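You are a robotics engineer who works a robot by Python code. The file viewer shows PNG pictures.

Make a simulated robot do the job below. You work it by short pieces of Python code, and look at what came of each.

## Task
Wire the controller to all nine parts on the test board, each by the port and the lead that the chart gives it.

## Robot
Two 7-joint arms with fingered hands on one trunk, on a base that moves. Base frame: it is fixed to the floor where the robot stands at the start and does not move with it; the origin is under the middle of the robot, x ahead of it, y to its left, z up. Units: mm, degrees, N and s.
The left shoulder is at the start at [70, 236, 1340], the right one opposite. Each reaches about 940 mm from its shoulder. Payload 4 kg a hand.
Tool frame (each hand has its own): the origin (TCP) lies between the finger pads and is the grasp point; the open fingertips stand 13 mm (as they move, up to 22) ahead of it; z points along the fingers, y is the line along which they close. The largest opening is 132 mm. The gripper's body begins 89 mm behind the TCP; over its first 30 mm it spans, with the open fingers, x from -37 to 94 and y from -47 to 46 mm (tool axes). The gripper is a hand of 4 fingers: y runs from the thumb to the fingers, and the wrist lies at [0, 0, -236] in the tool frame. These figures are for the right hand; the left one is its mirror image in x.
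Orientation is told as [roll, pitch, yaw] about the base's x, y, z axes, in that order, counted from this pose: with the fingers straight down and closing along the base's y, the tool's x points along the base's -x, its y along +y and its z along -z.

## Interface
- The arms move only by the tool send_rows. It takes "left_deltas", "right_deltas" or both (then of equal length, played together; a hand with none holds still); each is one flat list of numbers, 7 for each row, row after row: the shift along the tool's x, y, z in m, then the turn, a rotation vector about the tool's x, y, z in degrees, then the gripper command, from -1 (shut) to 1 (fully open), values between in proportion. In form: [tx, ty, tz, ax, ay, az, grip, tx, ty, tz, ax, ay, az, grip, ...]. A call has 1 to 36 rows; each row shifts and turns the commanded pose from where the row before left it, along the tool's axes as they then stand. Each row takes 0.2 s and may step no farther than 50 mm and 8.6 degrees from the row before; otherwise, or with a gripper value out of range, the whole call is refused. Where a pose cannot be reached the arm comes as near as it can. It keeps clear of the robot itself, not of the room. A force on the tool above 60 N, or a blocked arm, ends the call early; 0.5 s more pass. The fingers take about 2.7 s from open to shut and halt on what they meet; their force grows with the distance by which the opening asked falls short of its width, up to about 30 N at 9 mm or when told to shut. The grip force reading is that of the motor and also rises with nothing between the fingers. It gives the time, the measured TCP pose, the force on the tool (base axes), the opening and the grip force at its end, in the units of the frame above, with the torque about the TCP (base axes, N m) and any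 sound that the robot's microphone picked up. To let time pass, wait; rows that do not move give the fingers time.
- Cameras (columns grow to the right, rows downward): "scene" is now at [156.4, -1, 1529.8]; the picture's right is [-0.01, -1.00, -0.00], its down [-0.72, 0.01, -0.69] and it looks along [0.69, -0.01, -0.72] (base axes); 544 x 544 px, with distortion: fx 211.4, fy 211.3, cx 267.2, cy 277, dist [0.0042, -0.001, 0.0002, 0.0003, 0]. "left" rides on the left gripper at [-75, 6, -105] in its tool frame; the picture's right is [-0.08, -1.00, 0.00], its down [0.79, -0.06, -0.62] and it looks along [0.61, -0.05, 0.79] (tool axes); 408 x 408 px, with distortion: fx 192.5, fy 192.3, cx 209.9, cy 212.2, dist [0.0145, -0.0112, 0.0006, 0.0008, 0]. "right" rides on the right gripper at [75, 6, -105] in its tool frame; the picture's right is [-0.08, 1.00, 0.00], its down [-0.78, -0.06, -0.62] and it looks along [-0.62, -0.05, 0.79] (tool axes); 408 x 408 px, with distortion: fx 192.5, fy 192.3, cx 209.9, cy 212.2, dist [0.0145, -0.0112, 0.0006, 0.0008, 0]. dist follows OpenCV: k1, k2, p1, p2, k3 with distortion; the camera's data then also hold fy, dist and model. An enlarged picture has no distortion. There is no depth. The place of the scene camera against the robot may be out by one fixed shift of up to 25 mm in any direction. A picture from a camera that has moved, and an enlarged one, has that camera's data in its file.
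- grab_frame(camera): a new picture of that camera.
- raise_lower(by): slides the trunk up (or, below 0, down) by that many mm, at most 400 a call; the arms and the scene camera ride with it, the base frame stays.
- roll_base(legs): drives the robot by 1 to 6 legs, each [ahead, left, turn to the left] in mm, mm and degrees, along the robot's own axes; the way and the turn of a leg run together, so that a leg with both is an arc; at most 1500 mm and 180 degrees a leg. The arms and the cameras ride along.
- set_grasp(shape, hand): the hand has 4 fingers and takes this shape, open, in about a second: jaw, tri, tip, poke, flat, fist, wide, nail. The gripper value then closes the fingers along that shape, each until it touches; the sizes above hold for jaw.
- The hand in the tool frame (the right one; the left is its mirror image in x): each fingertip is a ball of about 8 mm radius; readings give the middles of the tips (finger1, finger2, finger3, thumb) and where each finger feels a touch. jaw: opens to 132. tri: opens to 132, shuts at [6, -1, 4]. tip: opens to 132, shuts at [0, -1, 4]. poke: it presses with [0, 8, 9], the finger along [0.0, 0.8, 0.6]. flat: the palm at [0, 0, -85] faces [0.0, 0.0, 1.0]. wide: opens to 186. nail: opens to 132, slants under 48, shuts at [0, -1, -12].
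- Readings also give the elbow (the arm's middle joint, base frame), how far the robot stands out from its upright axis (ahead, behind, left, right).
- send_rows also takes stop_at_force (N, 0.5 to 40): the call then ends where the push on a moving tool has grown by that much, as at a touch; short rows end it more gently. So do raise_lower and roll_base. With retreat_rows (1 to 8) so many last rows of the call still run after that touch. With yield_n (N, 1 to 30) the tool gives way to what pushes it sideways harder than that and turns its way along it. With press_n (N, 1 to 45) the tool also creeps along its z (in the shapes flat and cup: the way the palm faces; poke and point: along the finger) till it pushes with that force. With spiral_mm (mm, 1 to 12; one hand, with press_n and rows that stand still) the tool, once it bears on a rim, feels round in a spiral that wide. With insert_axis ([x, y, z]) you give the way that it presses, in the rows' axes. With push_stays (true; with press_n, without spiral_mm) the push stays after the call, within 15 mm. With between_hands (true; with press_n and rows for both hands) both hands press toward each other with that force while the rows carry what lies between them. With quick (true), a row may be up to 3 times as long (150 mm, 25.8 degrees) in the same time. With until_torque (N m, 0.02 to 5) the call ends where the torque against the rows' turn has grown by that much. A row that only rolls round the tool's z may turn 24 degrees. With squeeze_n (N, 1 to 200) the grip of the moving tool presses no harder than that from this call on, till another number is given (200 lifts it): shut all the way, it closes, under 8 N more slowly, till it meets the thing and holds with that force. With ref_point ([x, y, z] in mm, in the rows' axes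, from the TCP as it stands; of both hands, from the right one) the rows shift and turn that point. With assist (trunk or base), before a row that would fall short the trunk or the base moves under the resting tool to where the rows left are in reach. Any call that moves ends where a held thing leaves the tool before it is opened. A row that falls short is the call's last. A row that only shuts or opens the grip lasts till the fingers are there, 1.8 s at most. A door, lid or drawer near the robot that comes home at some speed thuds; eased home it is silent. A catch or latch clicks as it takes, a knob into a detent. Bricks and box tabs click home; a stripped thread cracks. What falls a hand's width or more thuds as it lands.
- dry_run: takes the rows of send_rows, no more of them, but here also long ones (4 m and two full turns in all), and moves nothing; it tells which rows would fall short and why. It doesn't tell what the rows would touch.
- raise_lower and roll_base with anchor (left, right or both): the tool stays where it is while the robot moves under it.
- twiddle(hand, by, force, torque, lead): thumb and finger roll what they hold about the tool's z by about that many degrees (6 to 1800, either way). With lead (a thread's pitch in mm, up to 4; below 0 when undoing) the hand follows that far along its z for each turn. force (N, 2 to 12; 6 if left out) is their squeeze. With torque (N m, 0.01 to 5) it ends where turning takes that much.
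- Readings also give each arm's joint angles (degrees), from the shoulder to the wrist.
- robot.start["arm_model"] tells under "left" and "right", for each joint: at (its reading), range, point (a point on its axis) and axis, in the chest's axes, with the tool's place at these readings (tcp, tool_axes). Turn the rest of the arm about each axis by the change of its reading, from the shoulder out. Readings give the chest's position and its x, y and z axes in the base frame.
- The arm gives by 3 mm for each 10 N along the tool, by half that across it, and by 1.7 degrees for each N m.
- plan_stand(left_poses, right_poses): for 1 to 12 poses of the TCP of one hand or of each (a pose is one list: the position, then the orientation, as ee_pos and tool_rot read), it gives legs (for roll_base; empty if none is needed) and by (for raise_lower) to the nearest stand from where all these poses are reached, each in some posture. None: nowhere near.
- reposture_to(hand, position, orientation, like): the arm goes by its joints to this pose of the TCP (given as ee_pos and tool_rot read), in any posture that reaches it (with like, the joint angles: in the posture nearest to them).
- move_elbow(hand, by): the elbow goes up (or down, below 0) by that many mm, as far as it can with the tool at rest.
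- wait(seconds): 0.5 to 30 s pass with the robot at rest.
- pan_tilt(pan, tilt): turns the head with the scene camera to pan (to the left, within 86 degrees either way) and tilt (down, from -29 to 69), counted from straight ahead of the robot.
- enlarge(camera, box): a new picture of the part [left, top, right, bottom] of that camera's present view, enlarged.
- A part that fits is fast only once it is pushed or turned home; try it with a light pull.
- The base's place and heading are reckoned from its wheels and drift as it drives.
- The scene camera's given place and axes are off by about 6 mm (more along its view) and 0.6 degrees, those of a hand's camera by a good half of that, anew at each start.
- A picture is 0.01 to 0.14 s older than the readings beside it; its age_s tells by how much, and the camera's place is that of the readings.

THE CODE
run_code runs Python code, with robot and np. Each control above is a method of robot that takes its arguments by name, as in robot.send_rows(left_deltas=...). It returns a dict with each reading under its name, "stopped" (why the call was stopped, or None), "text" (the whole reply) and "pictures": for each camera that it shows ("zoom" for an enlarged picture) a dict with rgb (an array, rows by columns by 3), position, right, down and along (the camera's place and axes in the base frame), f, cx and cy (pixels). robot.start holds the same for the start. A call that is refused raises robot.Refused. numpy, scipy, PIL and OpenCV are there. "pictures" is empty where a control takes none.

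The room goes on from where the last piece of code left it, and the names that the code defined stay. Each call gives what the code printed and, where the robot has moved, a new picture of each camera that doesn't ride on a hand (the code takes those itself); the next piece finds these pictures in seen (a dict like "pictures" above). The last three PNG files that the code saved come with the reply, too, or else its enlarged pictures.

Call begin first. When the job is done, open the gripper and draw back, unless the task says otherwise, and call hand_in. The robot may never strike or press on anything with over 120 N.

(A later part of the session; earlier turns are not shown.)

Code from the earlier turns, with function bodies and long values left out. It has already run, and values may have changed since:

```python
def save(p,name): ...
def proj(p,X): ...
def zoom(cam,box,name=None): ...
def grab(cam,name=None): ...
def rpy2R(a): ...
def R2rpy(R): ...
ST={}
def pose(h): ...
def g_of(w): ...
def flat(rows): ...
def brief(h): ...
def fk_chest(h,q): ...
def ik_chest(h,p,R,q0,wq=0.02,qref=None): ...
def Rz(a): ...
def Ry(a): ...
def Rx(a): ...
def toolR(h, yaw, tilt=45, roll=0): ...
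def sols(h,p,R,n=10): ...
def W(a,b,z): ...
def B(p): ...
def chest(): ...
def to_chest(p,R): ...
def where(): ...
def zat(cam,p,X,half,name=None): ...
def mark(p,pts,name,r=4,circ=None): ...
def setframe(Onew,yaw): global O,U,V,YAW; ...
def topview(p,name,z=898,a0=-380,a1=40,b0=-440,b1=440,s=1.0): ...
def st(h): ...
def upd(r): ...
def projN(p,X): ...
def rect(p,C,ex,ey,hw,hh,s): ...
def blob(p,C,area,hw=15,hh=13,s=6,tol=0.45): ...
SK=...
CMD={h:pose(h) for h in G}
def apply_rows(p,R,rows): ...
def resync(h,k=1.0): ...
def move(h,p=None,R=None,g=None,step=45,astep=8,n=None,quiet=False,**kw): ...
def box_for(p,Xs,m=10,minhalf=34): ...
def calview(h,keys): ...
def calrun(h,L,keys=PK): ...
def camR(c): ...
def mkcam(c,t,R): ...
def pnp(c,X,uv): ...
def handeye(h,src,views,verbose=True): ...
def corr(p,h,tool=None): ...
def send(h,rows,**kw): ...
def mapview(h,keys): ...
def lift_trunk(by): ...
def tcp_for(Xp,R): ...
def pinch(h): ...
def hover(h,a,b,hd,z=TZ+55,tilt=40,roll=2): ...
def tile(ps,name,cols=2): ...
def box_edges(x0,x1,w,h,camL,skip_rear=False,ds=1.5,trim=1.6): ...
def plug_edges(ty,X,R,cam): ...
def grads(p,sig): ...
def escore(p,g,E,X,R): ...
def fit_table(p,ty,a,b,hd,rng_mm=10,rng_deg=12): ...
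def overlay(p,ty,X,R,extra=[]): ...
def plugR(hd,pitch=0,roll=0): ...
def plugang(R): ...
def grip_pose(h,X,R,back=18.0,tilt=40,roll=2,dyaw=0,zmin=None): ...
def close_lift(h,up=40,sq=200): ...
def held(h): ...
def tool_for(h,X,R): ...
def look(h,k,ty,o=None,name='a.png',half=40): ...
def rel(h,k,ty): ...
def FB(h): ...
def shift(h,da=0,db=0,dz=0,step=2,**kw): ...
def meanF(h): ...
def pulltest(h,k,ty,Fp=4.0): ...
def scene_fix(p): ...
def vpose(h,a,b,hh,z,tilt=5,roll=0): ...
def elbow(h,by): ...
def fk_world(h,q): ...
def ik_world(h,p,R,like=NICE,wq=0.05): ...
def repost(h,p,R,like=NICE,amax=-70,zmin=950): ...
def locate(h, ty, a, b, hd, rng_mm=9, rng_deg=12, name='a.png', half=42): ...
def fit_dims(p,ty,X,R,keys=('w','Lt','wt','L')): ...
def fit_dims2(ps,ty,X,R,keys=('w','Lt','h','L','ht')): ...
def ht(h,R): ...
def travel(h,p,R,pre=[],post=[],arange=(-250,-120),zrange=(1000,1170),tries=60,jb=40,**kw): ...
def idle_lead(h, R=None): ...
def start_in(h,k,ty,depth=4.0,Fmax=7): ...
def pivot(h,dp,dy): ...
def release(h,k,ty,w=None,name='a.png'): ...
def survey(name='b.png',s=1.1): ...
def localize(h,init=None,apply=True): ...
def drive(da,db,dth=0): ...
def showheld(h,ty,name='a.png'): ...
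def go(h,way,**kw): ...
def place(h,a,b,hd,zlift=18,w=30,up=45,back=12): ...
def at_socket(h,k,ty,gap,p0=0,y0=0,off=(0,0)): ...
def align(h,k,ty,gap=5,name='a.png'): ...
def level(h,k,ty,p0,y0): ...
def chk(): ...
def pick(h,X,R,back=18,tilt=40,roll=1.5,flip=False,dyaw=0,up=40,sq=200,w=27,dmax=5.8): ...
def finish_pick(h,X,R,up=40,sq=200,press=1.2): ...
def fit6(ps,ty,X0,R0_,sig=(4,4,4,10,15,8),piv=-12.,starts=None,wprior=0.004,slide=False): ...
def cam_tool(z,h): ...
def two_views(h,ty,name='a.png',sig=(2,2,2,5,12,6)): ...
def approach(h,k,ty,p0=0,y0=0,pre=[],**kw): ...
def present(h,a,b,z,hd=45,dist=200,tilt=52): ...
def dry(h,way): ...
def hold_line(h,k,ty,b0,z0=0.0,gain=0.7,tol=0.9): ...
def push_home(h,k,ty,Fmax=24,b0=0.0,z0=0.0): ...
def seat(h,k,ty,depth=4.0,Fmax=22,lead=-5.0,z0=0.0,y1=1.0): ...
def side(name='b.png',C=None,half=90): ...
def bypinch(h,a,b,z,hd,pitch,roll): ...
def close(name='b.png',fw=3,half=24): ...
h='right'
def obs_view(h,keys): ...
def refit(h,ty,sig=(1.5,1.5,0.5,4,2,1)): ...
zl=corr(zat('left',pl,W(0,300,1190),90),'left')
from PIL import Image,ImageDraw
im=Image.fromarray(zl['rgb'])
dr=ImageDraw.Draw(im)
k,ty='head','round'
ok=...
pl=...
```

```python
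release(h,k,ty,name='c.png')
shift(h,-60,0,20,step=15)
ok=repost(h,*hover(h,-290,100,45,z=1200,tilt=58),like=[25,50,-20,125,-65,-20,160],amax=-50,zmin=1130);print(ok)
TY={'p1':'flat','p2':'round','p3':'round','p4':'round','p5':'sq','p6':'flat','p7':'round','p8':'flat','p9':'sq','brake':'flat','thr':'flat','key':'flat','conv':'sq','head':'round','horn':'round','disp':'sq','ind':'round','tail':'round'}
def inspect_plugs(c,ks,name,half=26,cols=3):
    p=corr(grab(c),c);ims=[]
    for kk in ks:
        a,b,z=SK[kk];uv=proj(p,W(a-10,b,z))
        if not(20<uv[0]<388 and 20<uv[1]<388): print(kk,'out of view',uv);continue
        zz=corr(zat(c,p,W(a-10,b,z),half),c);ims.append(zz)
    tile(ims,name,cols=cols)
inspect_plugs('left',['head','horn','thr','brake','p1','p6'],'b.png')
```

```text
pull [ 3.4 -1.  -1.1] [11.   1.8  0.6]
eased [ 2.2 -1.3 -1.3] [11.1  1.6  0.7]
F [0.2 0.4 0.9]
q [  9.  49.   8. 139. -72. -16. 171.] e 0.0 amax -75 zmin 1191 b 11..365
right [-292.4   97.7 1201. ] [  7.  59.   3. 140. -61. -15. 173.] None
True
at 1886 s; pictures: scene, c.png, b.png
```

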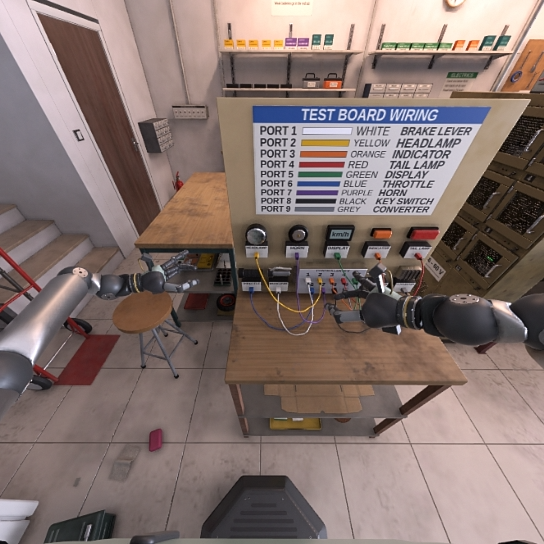

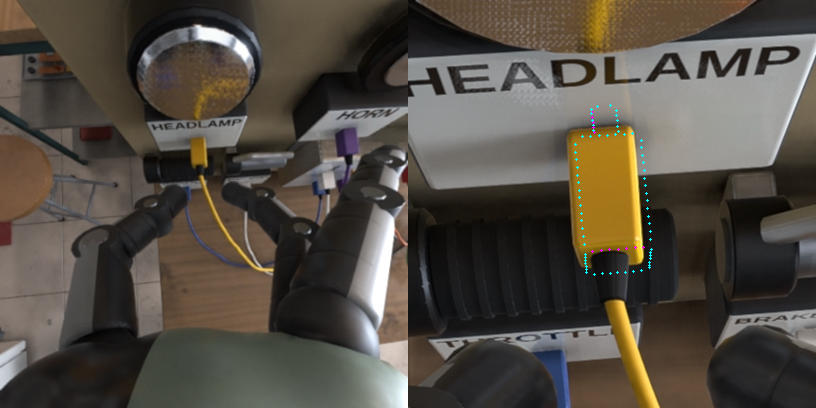

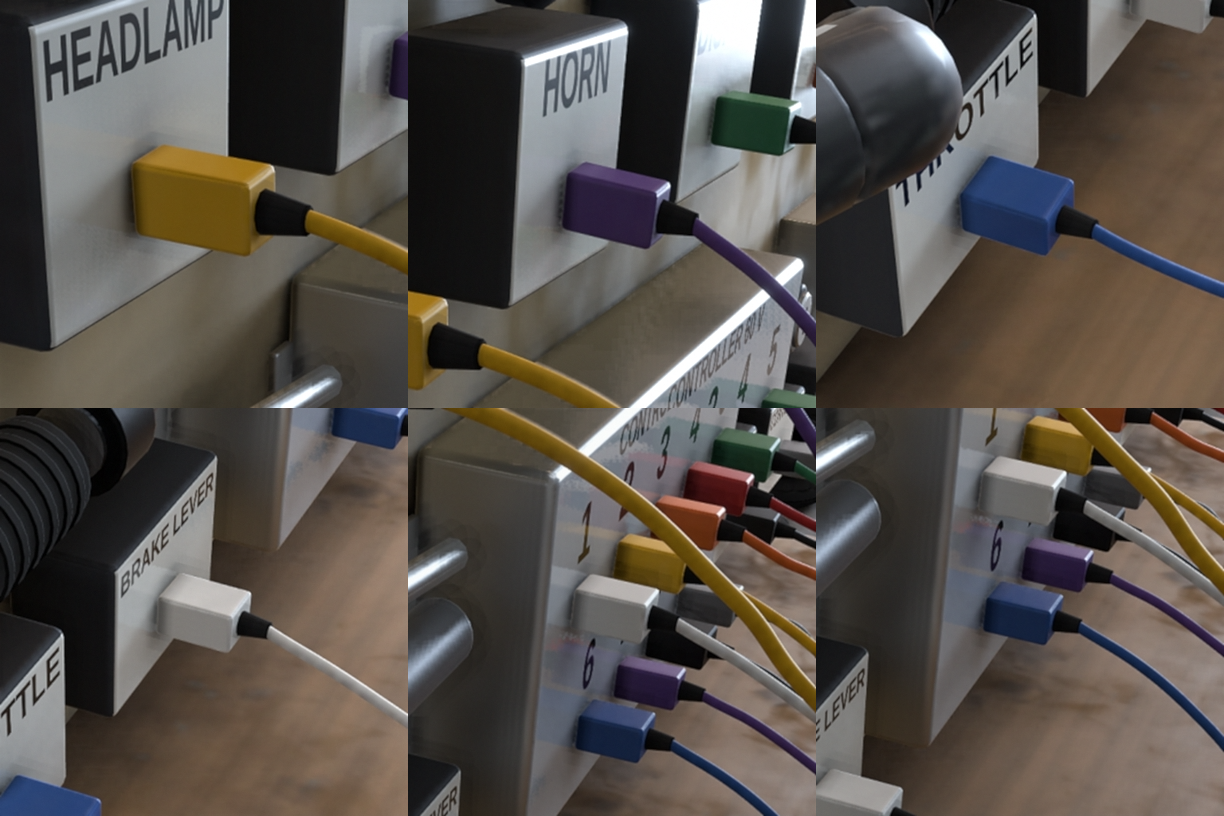

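```python
ok=go('left',[vpose('left',-310,540,-45,1190,tilt=70)],quiet=True);print(ok,B(pose('left')[0]))
if ok:
    drive(0,-270)
    ok=travel('right',*vpose('right',-125,-490,68,1130,tilt=85),pre=[vpose('right',-290,-470,55,1170,tilt=72)],g=g_of(50),arange=(-260,-160),zrange=(1110,1190),quiet=True);print(ok,B(pose('right')[0]))
    save(grab('right'),'a.png')
    inspect_plugs('right',['tail','ind','disp','conv','key','p9','p5','p8','p3'],'b.png',half=30)
```

```text
left B [-314.2  538.9 1191.6] err [-2.2 -4.6  0.2] 0.2 deg F [ 0.2 -0.5  0.3] w 49.8 q [-19.  41.  36. 132. -65.   5. 149.] stop 
True [-314.2  538.9 1191.6]
base [-789.8    5.4   -0.7] None
NO PATH: right hand would fall short: row 16 (row 16: the arm is stretched; short by 26.0 mm and 3.0 degrees; the last pose is in reach with the trunk moved by -150.0 mm; with assist the robot looks for a place from which the rows are in reach)
False [-294.1 -177.6 1202.1]
tail out of view [442.1 120.2]
at 1890 s; pictures: scene, a.png, b.png
```

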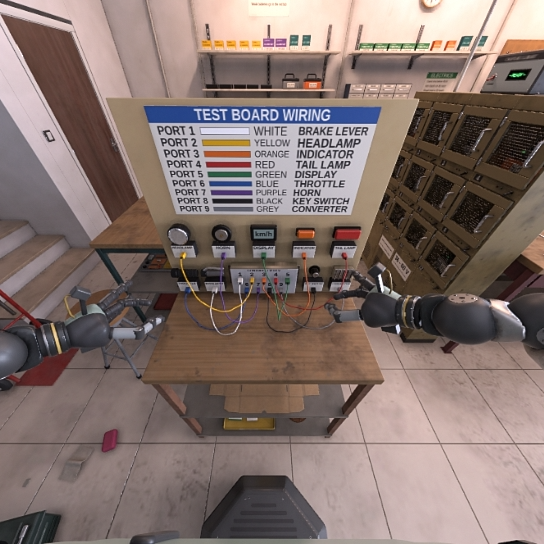

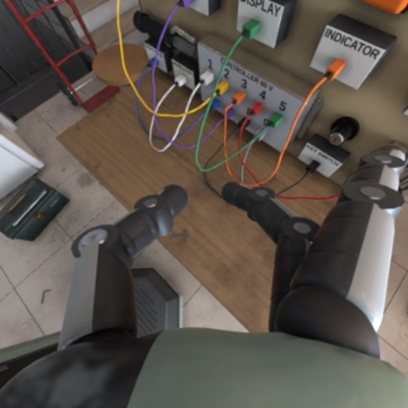

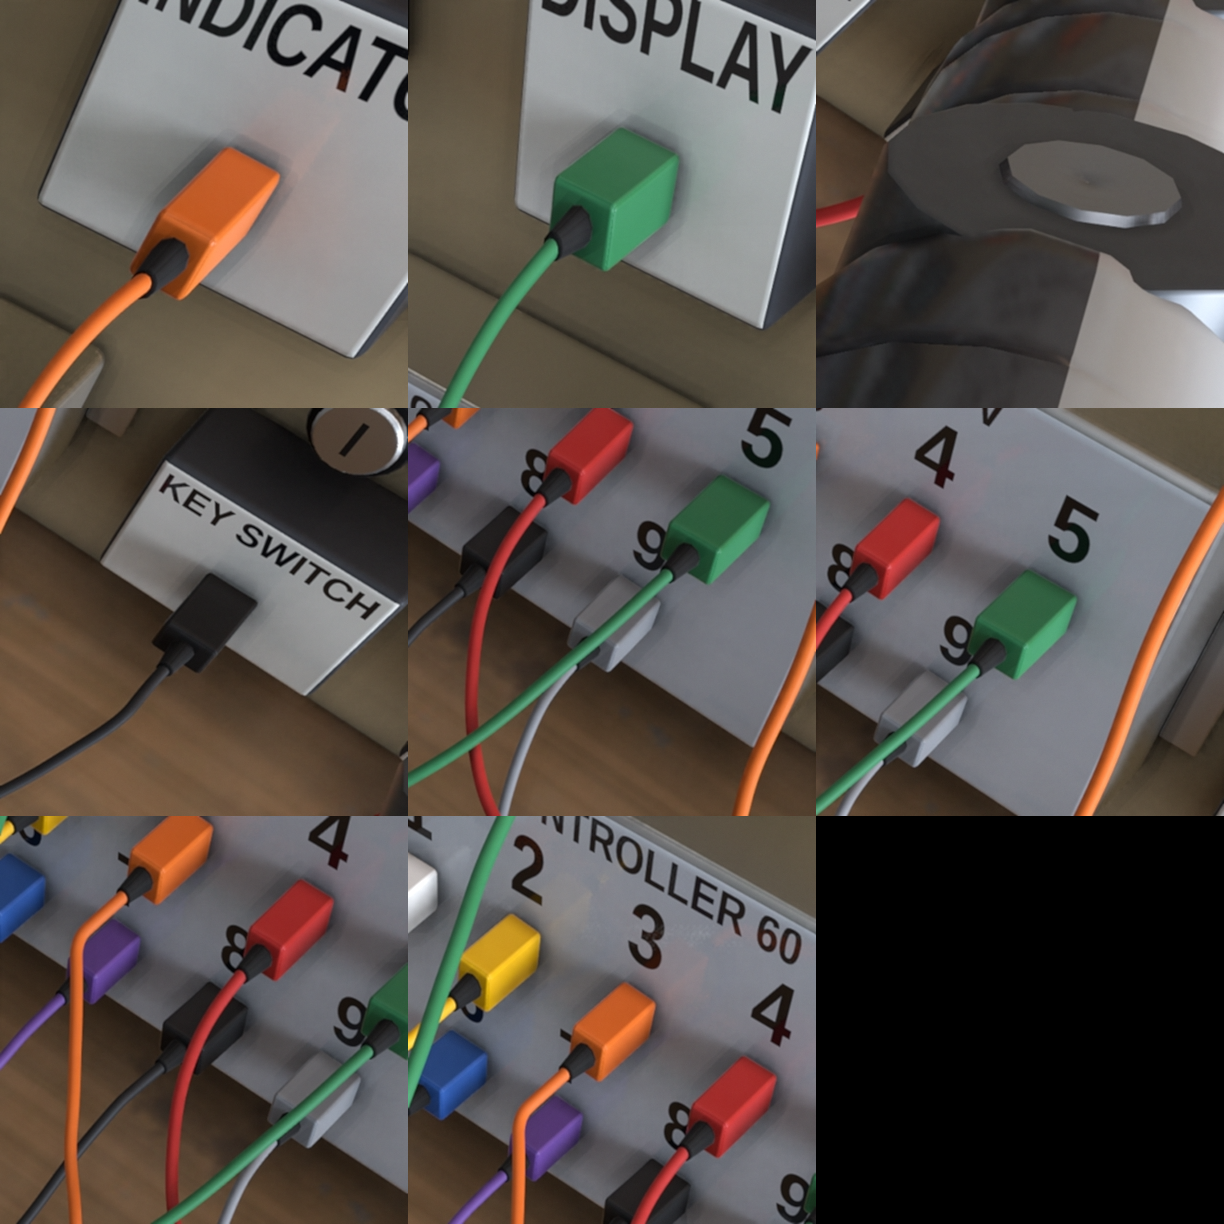

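```python
lift_trunk(-65);print(chest()[0],B(pose('right')[0]),B(pose('left')[0]))
ok=False
for a,b,hd in((-140,-470,62),(-150,-450,55),(-170,-440,50)):
    way=[vpose('right',-290,-430,48,1140,tilt=68),vpose('right',a,b,hd,1100,tilt=82)]
    t=dry('right',way);print(a,b,hd,t[:120])
    if t.startswith('every'): ok=go('right',way,g=g_of(50),step=30,quiet=True);break
print(ok,B(pose('right')[0]),FB('right'))
save(grab('right'),'a.png')
inspect_plugs('right',['tail','ind','disp','conv','key','p9','p5','p8','p3'],'b.png',half=30)
```

```text
[ 174.7  -46.2 1341. ] [-294.3 -174.5 1137.9] [-313.2  267.6 1127. ]
-140 -470 62 every row is in reach
right fingertips at the last pose, as now bent (base frame): [[909.0, -567.0, 1124.0], [843.0, -52
True [-140.9 -474.7 1099.4] [ 0.6 -0.6  1. ]
at 1897 s; pictures: scene, a.png, b.png
```

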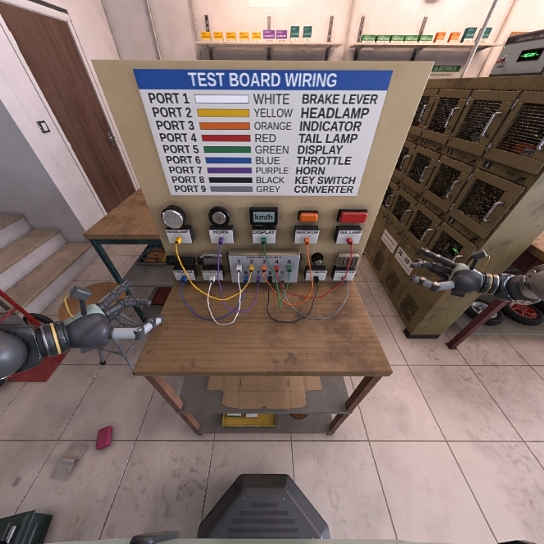

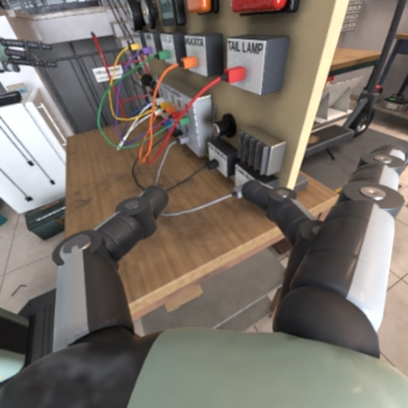

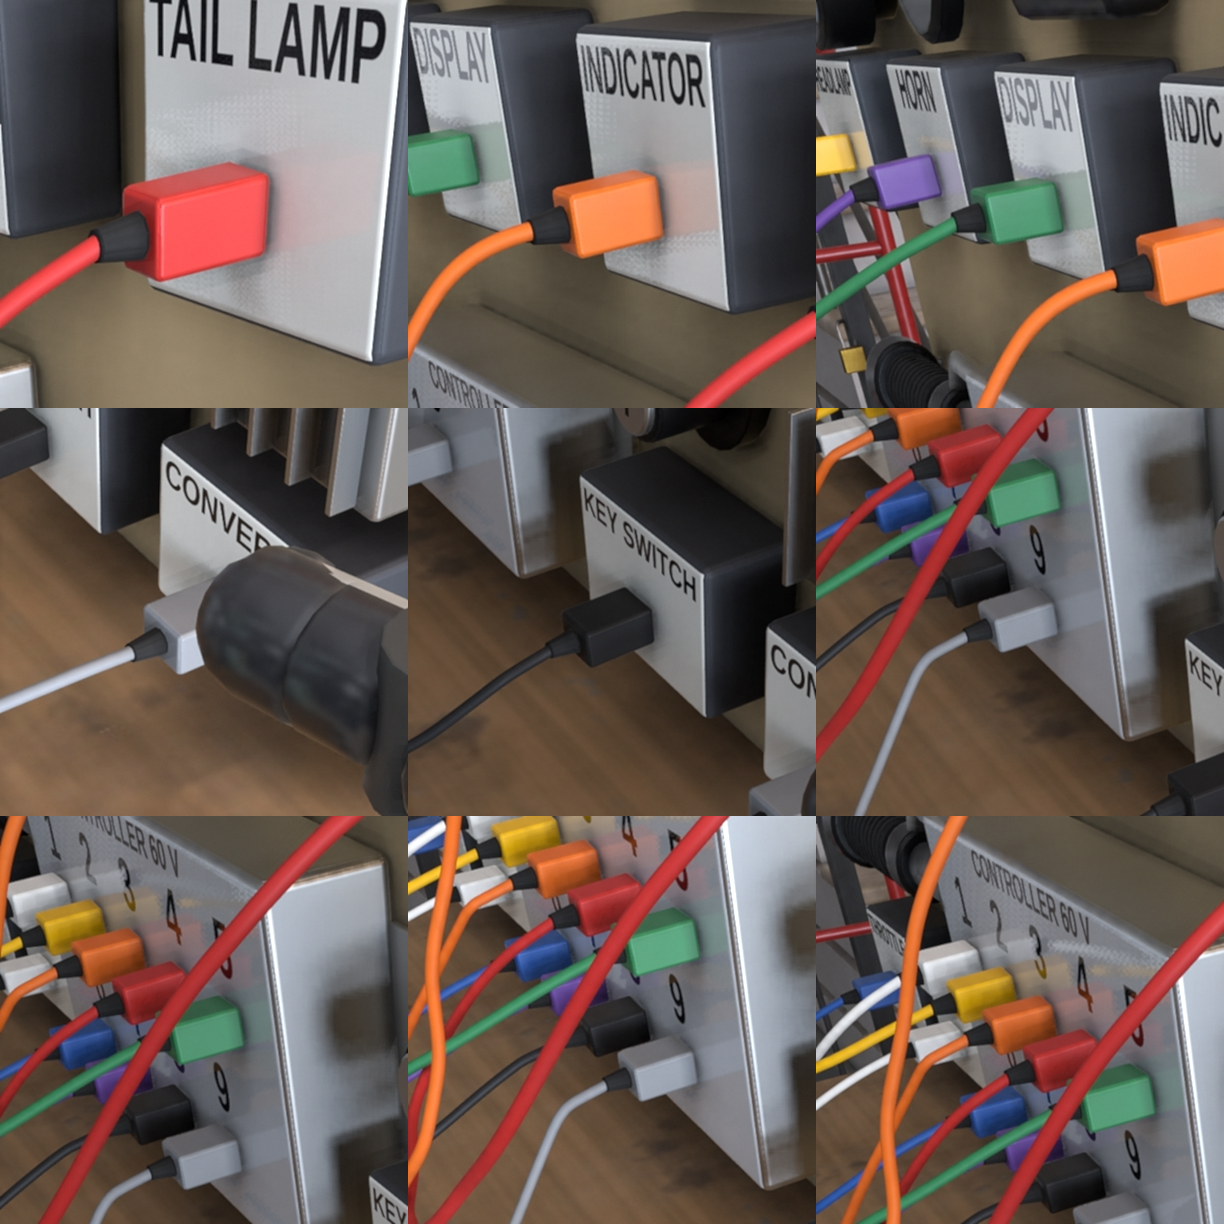

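```python
for hh in('left','right'): send(hh,[[0,0,0,0,0,0,1.0]])
upd(robot.wait(seconds=1))
inspect_plugs('right',['conv'],'c.png',half=30,cols=1)
print(go('right',[vpose('right',-330,-430,40,1150,tilt=68)],g=1.0,step=30,quiet=True),go('left',[vpose('left',-340,400,-40,1150,tilt=68)],g=1.0,step=30,quiet=True))
upd(robot.wait(seconds=3))
z1=zoom('scene',[130,60,400,330]);save(z1,'a.png')
z2=zoom('scene',[160,195,370,335]);save(z2,'b.png')
for hh in('left','right'): print(hh,B(pose(hh)[0]),ST[hh+'_grip_width'],FB(hh))
```

```text
True True
left [-343.1  402.6 1150.3] 131.7 [ 0.1 -0.1 -0.1]
right [-333.9 -434.2 1149.4] 131.7 [ 0.1 -0.1  0. ]
at 1910 s; pictures: scene, c.png, a.png, b.png
```

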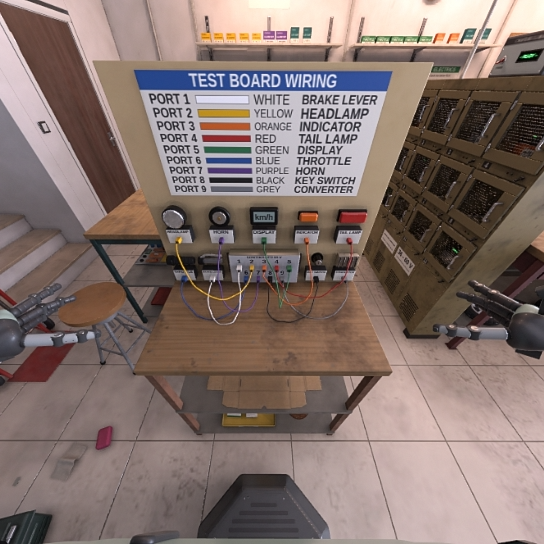

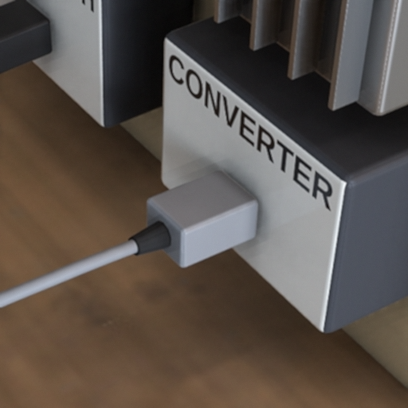

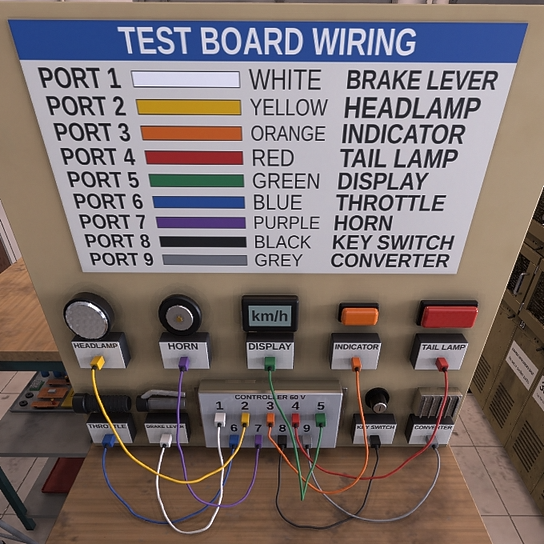

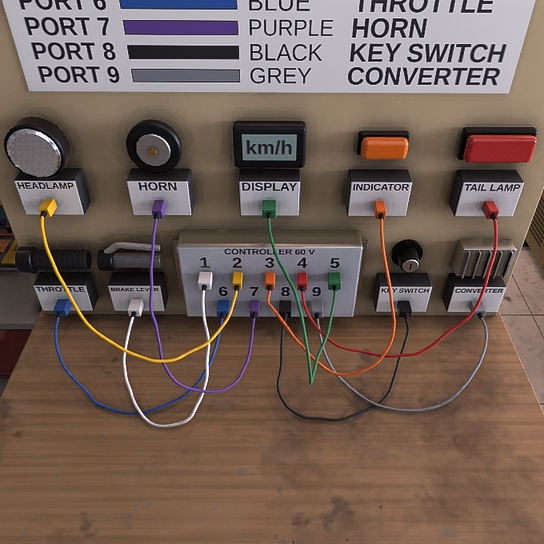

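Request:
hand_in()

```text
Handed in.
```

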